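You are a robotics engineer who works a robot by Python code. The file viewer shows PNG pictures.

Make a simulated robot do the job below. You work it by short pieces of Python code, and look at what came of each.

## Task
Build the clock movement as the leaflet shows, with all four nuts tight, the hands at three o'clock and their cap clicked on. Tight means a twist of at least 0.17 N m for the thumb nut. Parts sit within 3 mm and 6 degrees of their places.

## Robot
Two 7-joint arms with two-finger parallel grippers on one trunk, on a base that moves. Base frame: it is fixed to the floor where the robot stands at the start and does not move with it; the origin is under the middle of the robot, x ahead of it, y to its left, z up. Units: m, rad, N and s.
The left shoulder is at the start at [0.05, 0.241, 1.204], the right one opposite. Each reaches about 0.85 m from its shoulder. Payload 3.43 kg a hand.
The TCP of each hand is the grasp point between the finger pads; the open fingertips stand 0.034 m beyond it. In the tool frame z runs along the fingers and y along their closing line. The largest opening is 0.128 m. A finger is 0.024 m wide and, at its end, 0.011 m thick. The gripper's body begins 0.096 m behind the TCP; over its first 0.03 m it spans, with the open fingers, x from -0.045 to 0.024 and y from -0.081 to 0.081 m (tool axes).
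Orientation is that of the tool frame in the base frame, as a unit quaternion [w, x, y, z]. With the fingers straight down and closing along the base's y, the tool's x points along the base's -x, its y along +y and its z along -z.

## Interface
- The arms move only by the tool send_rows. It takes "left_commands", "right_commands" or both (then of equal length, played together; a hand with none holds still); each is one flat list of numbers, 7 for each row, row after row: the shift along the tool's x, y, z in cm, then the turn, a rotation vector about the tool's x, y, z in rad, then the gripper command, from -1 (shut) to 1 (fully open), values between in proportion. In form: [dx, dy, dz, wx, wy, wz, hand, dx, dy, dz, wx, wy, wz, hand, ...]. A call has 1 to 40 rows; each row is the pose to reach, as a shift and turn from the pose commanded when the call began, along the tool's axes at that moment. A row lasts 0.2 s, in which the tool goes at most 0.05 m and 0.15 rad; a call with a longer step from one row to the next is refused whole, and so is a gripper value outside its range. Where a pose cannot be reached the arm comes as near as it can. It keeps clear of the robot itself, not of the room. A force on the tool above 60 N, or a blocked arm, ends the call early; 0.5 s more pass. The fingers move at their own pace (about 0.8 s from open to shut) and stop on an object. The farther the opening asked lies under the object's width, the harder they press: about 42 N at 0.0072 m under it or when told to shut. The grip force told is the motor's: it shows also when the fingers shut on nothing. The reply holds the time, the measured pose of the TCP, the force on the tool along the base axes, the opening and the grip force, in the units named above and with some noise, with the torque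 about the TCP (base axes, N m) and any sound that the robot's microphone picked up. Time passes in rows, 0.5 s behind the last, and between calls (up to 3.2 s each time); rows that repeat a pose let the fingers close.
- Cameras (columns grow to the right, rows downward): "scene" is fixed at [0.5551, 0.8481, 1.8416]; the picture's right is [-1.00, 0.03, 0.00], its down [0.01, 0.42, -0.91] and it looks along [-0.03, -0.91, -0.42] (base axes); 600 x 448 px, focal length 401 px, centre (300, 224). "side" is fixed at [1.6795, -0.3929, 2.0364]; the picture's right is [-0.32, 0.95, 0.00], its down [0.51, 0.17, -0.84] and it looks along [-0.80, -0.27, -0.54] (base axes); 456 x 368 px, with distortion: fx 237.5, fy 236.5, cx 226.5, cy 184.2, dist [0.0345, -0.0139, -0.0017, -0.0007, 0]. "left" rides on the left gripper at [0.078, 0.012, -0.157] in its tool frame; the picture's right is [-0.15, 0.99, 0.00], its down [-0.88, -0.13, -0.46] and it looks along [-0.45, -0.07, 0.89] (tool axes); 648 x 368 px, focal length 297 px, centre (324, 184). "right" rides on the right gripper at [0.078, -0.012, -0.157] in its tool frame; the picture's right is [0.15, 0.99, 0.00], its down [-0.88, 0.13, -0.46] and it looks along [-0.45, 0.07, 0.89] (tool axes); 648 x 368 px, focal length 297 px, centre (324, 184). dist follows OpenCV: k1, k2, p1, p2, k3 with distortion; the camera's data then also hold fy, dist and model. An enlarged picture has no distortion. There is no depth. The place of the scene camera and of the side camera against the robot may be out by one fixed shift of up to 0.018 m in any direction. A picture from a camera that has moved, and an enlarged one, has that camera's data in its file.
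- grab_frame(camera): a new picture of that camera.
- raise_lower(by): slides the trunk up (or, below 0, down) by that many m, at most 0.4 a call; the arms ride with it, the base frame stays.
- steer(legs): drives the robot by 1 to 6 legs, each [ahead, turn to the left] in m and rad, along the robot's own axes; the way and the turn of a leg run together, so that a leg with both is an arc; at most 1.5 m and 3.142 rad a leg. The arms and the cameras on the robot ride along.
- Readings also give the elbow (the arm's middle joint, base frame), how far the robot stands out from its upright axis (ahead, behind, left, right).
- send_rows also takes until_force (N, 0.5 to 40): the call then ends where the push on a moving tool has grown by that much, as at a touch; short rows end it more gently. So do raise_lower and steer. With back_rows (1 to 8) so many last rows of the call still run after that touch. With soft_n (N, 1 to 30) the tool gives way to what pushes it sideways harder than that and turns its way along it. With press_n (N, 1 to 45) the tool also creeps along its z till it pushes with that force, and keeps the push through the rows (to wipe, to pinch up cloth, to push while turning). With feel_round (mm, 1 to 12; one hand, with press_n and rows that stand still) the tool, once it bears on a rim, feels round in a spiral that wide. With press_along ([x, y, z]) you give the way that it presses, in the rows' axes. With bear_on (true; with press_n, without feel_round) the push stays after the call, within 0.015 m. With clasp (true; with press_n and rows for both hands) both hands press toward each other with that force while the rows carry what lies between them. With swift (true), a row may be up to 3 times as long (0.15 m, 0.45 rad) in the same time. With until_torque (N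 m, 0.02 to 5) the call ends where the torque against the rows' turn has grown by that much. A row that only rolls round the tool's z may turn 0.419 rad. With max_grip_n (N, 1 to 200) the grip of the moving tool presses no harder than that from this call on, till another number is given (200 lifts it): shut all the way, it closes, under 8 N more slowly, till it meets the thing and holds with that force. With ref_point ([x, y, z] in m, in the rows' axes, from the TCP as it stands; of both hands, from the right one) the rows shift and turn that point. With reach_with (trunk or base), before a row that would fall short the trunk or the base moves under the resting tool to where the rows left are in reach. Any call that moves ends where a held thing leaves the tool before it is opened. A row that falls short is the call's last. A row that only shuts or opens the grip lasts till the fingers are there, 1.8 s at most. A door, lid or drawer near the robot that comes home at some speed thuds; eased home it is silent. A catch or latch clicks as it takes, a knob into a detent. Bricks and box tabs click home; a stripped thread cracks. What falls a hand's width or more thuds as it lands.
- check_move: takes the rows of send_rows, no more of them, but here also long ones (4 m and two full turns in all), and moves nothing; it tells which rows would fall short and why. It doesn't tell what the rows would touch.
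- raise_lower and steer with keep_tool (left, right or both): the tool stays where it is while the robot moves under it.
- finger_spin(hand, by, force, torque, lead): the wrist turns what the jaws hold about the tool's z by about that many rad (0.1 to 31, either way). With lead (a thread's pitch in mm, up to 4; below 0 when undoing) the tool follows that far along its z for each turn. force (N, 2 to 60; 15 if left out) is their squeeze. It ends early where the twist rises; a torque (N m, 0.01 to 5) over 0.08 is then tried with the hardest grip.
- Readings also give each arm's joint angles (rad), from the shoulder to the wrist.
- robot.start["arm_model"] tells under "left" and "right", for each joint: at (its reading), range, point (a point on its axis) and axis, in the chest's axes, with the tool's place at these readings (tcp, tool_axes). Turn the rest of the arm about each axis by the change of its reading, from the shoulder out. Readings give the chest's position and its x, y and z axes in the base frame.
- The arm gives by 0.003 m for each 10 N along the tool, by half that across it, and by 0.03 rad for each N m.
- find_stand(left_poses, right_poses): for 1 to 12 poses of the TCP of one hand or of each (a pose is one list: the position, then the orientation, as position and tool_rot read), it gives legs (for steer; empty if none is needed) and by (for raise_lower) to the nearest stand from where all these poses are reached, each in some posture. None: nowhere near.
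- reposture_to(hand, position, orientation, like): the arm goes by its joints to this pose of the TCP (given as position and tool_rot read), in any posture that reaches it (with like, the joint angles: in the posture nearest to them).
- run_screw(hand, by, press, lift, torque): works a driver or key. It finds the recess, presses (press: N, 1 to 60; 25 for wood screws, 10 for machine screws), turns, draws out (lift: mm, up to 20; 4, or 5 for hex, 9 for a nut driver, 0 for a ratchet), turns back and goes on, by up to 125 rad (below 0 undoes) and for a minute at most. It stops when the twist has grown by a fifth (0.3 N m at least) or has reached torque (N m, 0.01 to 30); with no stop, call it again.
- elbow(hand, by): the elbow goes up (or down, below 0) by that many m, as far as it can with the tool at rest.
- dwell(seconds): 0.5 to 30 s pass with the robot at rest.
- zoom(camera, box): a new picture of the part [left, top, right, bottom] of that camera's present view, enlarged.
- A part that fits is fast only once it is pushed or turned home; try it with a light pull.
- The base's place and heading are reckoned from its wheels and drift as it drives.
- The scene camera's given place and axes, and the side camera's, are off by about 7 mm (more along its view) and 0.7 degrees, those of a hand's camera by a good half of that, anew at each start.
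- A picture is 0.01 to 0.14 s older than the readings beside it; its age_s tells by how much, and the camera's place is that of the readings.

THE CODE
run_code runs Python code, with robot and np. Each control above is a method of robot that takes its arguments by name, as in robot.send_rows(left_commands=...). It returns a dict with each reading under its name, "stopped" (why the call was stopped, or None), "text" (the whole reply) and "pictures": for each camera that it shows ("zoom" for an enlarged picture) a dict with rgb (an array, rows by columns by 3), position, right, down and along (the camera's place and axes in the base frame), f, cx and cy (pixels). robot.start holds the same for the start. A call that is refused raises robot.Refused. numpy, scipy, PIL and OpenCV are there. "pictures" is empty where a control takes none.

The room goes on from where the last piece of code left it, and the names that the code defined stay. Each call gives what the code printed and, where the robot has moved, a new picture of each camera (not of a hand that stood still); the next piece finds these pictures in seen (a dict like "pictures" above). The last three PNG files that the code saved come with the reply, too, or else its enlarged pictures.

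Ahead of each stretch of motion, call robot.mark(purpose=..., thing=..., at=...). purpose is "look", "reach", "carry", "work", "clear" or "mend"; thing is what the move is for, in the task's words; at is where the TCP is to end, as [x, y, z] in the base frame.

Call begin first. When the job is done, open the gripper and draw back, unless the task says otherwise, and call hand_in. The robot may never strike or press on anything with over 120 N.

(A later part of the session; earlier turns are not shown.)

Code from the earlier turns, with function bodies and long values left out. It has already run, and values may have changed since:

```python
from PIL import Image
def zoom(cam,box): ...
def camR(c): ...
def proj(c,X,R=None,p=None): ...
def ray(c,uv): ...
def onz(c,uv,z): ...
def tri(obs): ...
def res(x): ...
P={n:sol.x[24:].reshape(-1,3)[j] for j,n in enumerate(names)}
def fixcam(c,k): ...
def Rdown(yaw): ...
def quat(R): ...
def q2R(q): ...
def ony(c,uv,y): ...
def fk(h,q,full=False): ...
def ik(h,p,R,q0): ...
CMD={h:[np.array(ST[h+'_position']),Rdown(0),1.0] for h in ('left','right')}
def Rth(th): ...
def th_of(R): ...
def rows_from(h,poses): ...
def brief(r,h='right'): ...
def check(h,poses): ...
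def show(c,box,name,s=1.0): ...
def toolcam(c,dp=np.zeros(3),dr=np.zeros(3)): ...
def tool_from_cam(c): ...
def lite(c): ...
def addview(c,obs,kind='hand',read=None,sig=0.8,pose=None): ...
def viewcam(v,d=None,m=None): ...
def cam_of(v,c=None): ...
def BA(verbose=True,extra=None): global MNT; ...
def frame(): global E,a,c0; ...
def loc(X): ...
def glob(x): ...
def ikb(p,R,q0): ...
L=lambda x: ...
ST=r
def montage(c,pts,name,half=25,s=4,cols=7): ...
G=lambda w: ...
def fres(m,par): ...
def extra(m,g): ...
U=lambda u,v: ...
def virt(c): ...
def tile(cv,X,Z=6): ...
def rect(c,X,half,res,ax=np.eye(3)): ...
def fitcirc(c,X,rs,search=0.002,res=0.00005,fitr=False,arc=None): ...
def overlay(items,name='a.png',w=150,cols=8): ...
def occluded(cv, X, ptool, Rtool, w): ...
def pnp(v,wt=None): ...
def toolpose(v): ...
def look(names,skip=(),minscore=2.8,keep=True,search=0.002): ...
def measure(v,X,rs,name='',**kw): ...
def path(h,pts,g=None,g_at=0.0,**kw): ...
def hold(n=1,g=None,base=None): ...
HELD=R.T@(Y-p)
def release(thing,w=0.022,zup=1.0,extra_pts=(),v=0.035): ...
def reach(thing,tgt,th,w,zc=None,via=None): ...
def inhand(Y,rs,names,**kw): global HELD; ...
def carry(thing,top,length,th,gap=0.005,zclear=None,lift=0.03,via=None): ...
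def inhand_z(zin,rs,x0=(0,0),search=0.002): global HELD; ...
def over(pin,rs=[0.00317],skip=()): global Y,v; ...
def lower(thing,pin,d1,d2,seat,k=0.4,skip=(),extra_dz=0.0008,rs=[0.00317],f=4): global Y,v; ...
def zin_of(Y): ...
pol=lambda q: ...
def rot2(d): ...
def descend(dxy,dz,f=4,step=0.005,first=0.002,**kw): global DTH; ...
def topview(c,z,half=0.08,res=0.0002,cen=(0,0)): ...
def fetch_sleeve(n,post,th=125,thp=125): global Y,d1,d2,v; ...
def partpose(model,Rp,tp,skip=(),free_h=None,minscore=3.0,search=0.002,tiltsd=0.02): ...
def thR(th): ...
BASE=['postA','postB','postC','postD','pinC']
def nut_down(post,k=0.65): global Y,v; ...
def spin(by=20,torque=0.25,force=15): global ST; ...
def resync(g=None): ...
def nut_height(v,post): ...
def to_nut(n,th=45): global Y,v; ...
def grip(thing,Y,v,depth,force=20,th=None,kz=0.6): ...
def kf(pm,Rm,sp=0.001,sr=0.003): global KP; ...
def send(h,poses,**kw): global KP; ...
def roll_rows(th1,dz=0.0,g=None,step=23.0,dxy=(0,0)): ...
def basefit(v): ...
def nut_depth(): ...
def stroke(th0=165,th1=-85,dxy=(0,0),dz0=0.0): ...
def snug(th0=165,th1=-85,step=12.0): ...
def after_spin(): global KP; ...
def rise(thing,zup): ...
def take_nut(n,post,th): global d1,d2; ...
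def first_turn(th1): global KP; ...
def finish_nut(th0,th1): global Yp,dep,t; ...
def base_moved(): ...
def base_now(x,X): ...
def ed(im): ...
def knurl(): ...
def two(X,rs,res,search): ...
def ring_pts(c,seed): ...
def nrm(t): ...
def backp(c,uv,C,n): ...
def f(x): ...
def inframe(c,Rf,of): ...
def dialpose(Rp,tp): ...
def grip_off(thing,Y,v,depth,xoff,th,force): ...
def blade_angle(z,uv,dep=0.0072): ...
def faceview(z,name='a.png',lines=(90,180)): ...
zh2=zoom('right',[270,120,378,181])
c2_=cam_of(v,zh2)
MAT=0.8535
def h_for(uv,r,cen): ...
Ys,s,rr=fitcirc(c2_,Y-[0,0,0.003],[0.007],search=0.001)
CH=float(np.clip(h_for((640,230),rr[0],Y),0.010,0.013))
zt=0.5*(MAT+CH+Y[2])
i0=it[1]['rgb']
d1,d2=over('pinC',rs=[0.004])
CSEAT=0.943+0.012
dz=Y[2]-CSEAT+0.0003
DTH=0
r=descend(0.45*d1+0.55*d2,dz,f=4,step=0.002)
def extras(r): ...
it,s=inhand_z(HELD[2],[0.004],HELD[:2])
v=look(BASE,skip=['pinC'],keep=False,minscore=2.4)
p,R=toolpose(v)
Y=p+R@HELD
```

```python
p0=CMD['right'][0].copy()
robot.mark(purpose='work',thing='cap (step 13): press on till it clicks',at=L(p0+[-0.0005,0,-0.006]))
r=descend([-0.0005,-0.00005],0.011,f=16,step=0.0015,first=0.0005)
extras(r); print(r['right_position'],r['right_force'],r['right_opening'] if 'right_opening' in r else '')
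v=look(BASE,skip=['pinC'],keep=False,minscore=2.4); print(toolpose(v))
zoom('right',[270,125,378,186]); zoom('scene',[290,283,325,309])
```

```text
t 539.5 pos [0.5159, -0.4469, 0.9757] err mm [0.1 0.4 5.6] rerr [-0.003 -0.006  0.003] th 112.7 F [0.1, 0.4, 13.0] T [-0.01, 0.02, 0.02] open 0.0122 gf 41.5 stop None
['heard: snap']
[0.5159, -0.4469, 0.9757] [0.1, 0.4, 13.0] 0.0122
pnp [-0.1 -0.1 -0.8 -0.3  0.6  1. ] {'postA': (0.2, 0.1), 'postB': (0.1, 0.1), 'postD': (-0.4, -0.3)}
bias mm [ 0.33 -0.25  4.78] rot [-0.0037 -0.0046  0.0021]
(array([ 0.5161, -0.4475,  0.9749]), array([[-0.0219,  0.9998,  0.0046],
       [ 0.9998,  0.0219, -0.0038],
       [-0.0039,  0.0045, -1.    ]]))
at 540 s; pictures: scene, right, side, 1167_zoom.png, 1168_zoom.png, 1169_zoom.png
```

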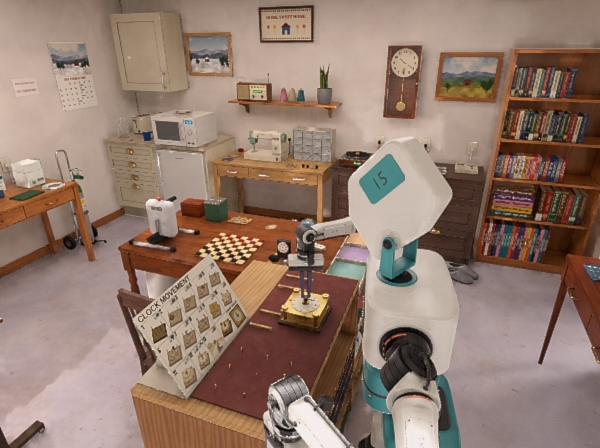

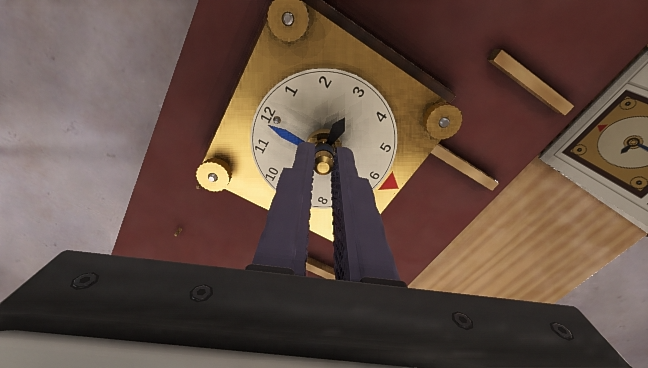

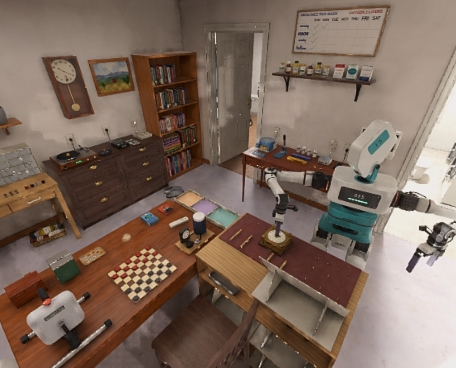

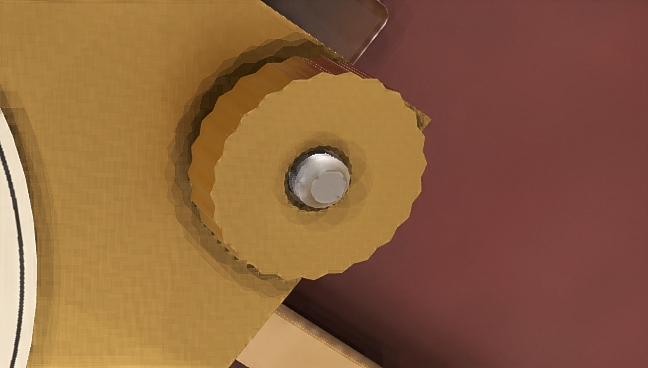

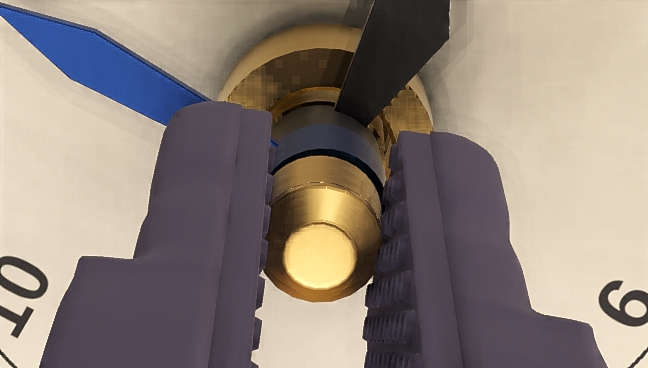

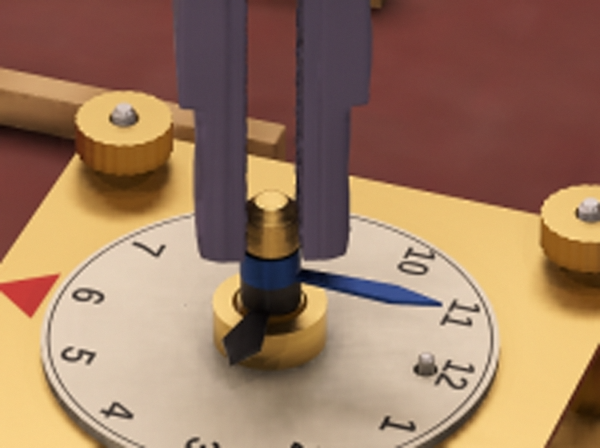

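```python
p0,R,g=CMD['right']; p1=np.r_[p0[:2],0.9773]
robot.mark(purpose='work',thing='cap (step 13): light pull to check it holds',at=L(p1))
r=send('right',[((p0+p1)/2,R,g),(p1,R,g),(p1,R,g),(p1,R,g)])
extras(r)
v=look(BASE,skip=['pinC'],keep=False,minscore=2.4); print(toolpose(v)[0])
zoom('right',[270,125,378,186]); zoom('scene',[290,283,325,309])
```

```text
t 540.4 pos [0.516, -0.447, 0.9758] err mm [ 0.2  0.3 -1.5] rerr [-0.001 -0.001  0.   ] th 112.5 F [1.5, 1.4, -1.3] T [0.05, -0.05, 0.0] open 0.0122 gf 41.8 stop None
[]
pnp [ 0.3 -0.5 -0.6  0.5 -1.5  1.2] {'postA': (0.6, -0.6), 'postB': (-0.8, 0.4), 'postD': (7.4, 14.7)}
bias mm [ 0.42 -0.39 -0.55] rot [-0.0011 -0.0027  0.0016]
[ 0.5162 -0.4476  0.9754]
at 540 s; pictures: scene, side, 1175_zoom.png, 1176_zoom.png, 1177_zoom.png
```

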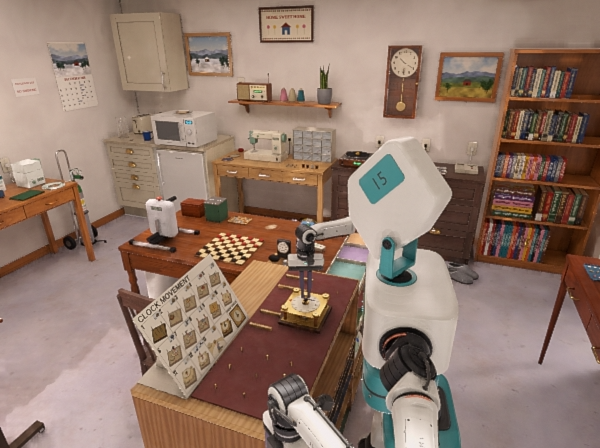

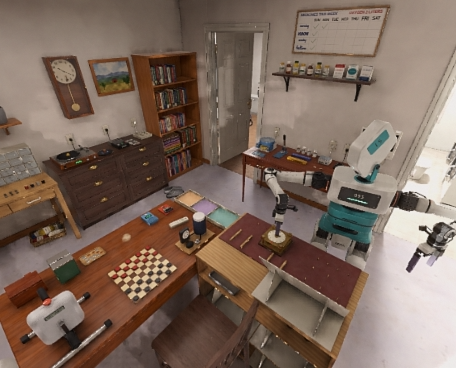

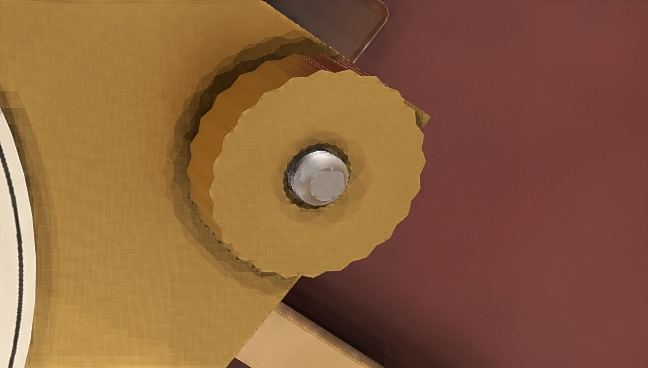

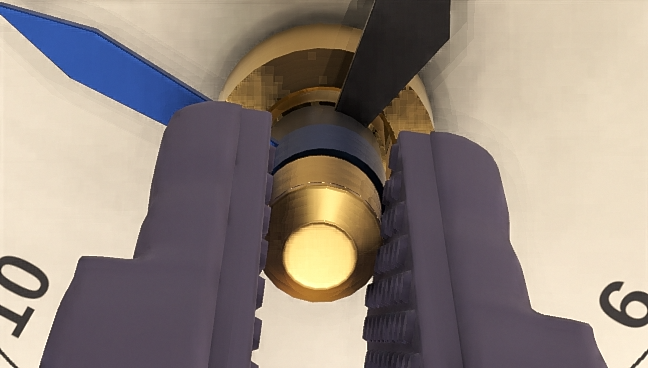

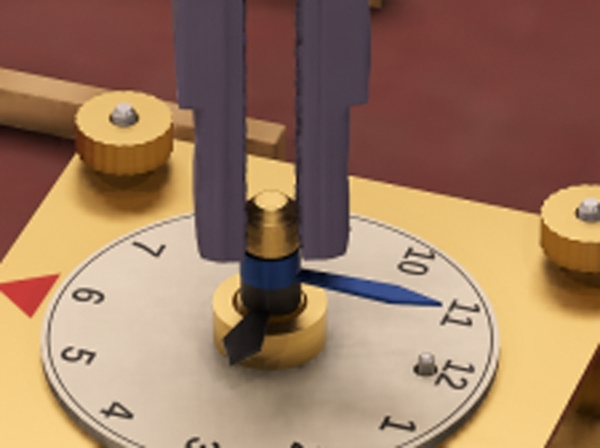

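```python
p0,R,g=CMD['right']; p1=p0+[0,0,0.0008]
r=send('right',[(p1,R,g)]*3)
extras(r)
if r['right_force'][2]<-2.0 and r['right_position'][2]<0.9775:
    top=np.r_[p1[:2],1.045]
    robot.mark(purpose='clear',thing='cap (step 13)',at=L(top))
    pb=p1-[0,0,0.002]
    ps=[(pb,R,g),(pb,R,G(0.028))]; save=CMD['right']; CMD['right']=list(ps[-1]); ps+=path('right',[top],v=0.035); CMD['right']=save
    r=send('right',ps); extras(r)
    zoom('scene',[290,283,325,309])
    cm=faceview(0.936,name='a.png',lines=(180,)); cm=faceview(0.9282,name='b.png',lines=(90,))
else:
    zoom('right',[270,125,378,186]); zoom('scene',[290,283,325,309])
```

```text
t 541.1 pos [0.516, -0.447, 0.9758] err mm [ 0.2  0.2 -0.9] rerr [-0.001 -0.001  0.   ] th 112.5 F [0.5, 0.4, -6.1] T [-0.01, -0.05, 0.03] open 0.0122 gf 41.6 stop None
[]
t 542.8 pos [0.5164, -0.4468, 1.042] err mm [ 0.6  0.4 -3. ] rerr [-0.001 -0.001  0.   ] th 112.5 F [-0.4, 0.0, 0.3] T [0.03, -0.01, -0.02] open 0.0275 gf 0.0 stop None
[]
pnp [-0.7 -0.7  0.5 -0.8  1.   2. ] {'postA': (-0.0, 0.3), 'postB': (-0.6, 0.1), 'postD': (0.3, -0.1)}
bias mm [ 0.47 -0.36  0.14] rot [-0.0022 -0.0012  0.0026]
pnp [-0.7 -0.7  0.5 -0.8  0.9  2. ] {'postA': (-0.0, 0.3), 'postB': (-0.6, 0.1), 'postD': (0.3, -0.0)}
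bias mm [ 0.47 -0.36  0.14] rot [-0.0022 -0.0012  0.0026]
at 543 s; pictures: scene, right, side, a.png, b.png
```

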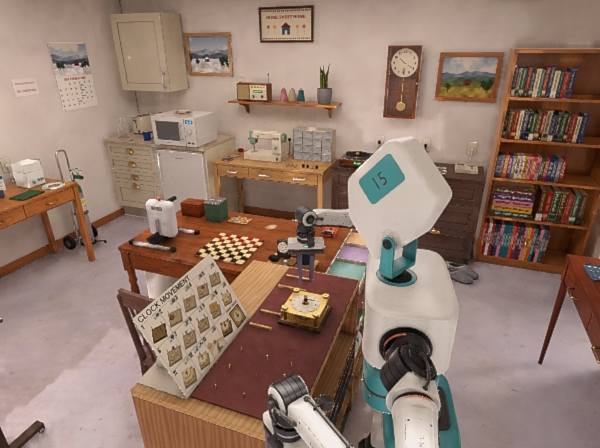

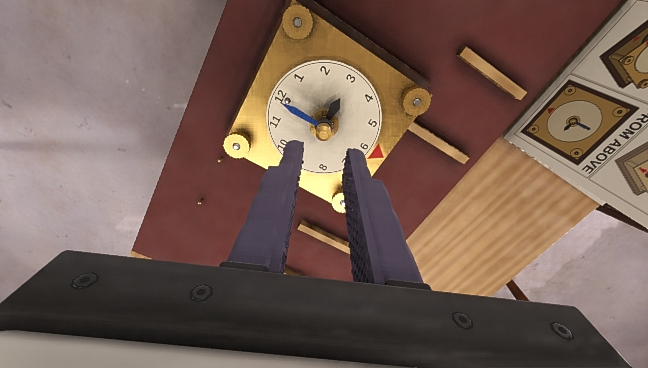

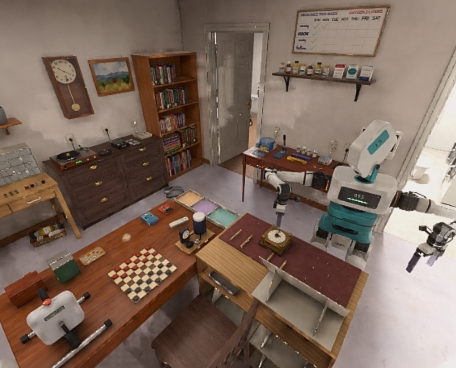

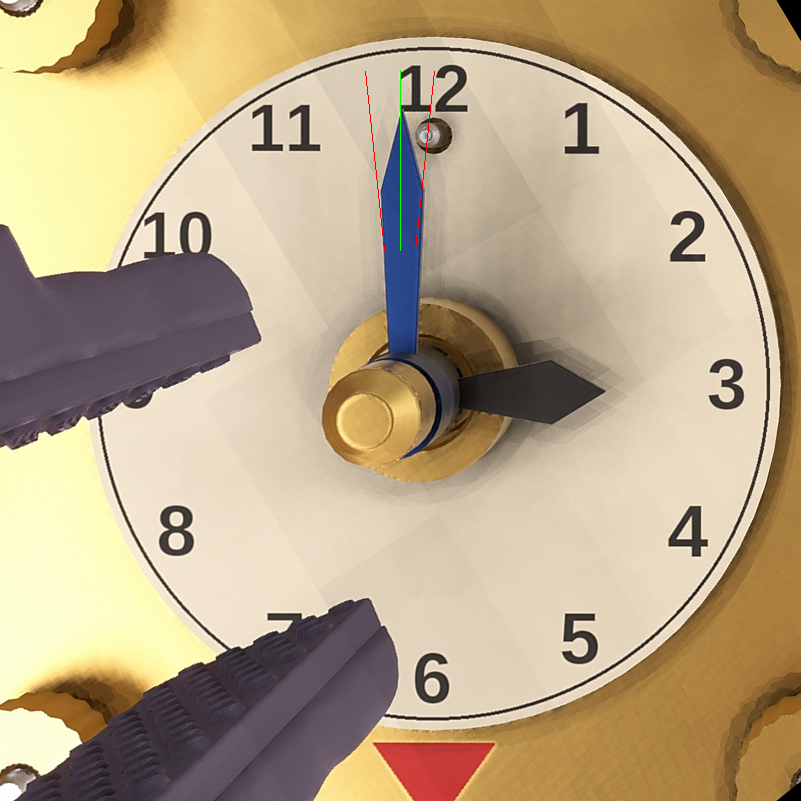

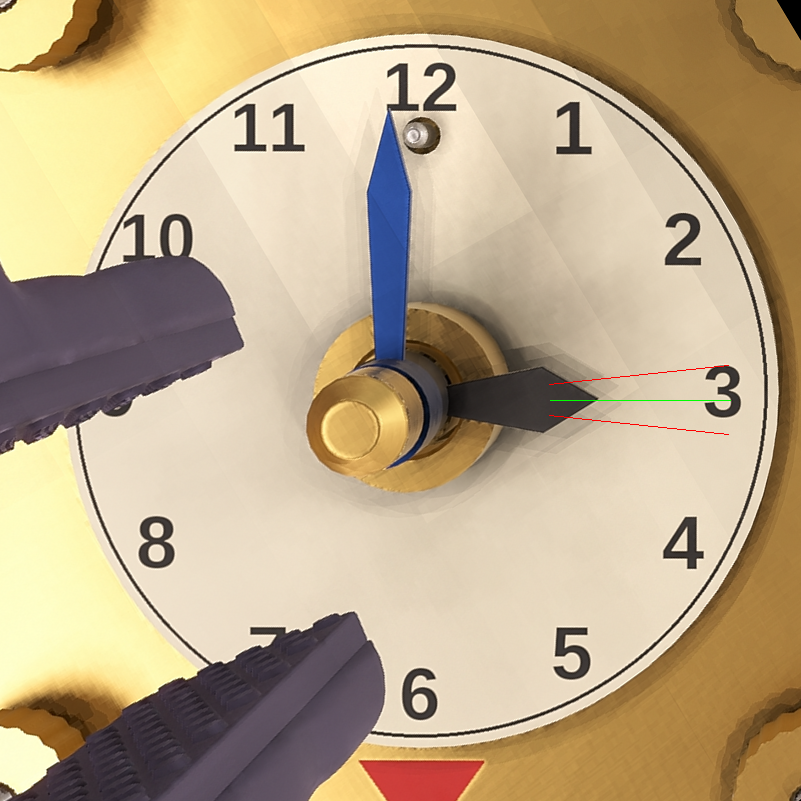

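```python
zoom('scene',[270,275,340,335]); zoom('right',[500,40,648,200]); zoom('right',[215,0,440,220])
print(ST['text'])
```

```text
clock: 542.8
left_position: [0.5705, 0.2941, 1.0006]
left_tool_rot: [0.0, -0.301, 0.954, 0.0]
left_force: [-0.5, 0.1, 0.1]
left_ft_torque: [-0.04, -0.02, -0.03]
left_opening: 0.1278
left_grasp_force: 0.0
left_joint angles: [2.03, 1.646, -1.906, 2.4, 1.639, -1.676, 1.564]
left_elbow: [0.3828, 0.5259, 1.2029]
right_position: [0.5164, -0.4468, 1.042]
right_tool_rot: [0.001, 0.7, 0.714, 0.0]
right_force: [-0.4, 0.0, 0.3]
right_ft_torque: [0.03, -0.01, -0.02]
right_opening: 0.0275
right_grasp_force: 0.0
right_joint angles: [1.389, 1.391, -1.134, 2.054, -1.48, 1.812, -1.114]
right_elbow: [0.2479, -0.5606, 1.2066]
right joints allow a turn about the tool's z of: [4.014, -1.745]
trunk travel left (down, up): [-0.382, 0.019]
robot x, y, heading: [0.2282, -0.0042, -0.19]
stands out: [0.433, 0.28, 0.615, 0.608]
chest position: [0.2294, -0.0063, 1.2114]
chest axes: [[0.9821, -0.1885, 0.0], [0.1885, 0.9821, 0.0], [0.0, 0.0, 1.0]]
at 543 s; pictures: 1209_zoom.png, 1210_zoom.png, 1211_zoom.png
```

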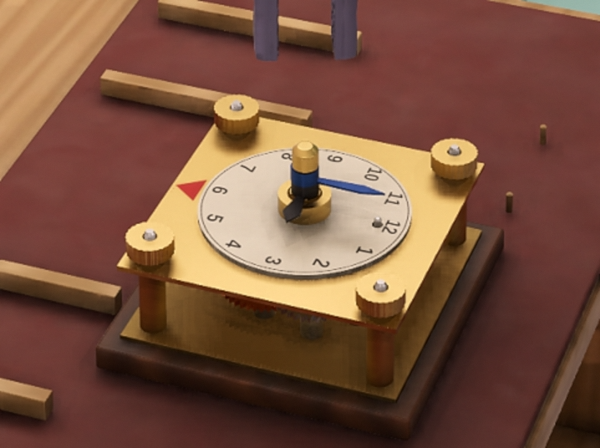

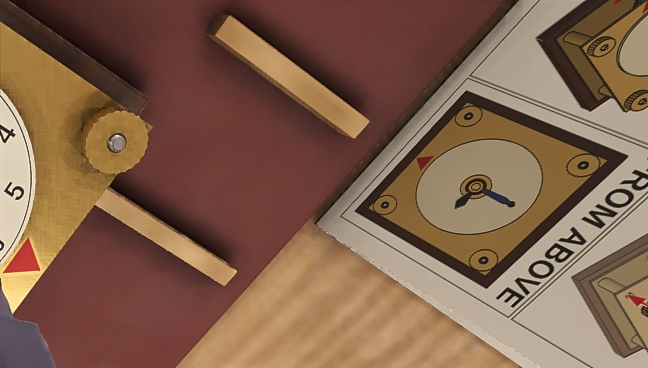

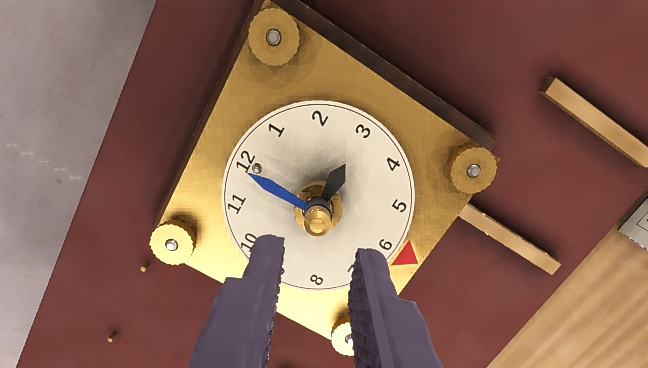

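```python
p0,R,g=CMD['right']; p1=p0+[-0.01,0,0.08]
robot.mark(purpose='clear',thing='finished clock movement',at=L(p1))
ps=[(p0+(p1-p0)*s,R,1.0) for s in (0.15,0.42,0.72,0.92,1.0)]
r=send('right',ps); extras(r)
zoom('scene',[200,255,365,420]); zoom('right',[250,30,420,190])
```

```text
t 544.4 pos [0.5051, -0.4486, 1.1246] err mm [-0.8 -1.4  1. ] rerr [0. 0. 0.] th 112.5 F [-0.4, 0.8, 0.8] T [0.02, -0.01, -0.03] open 0.1275 gf 0.0 stop None
[]
at 544 s; pictures: scene, right, side, 1213_zoom.png, 1214_zoom.png
```

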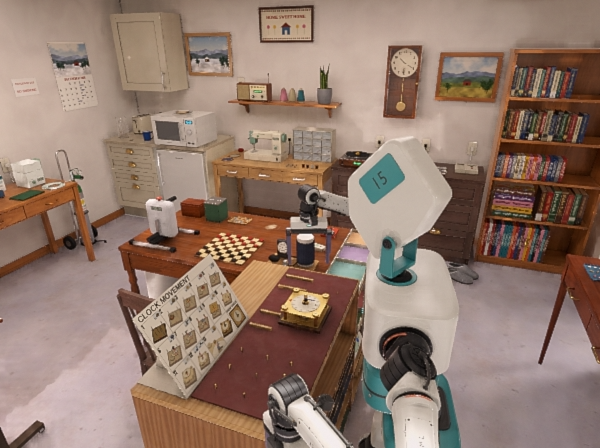

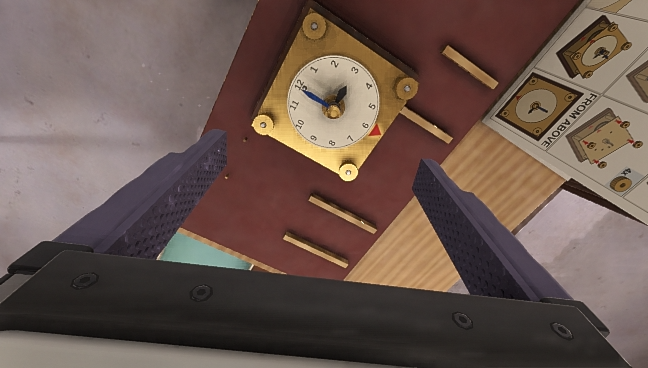

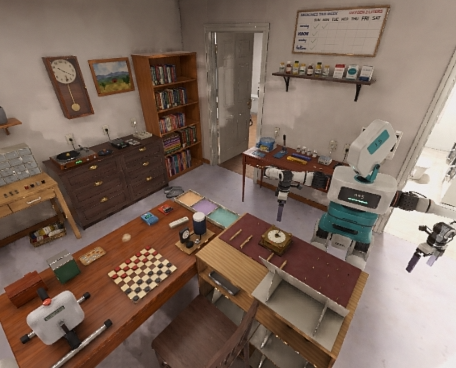

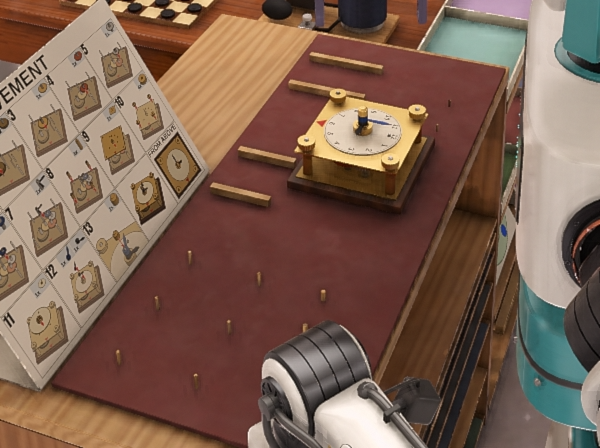

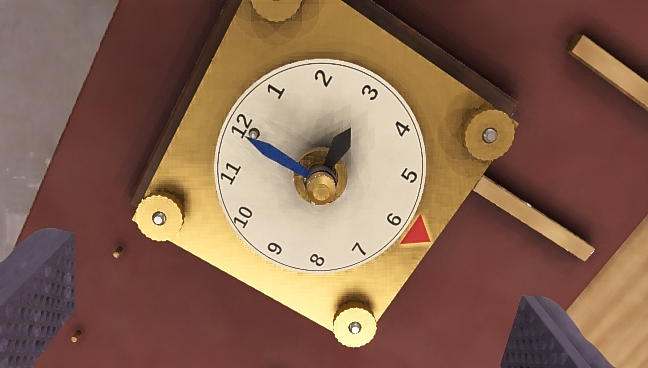

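Request:
hand_in()

```text
Handed in.
```

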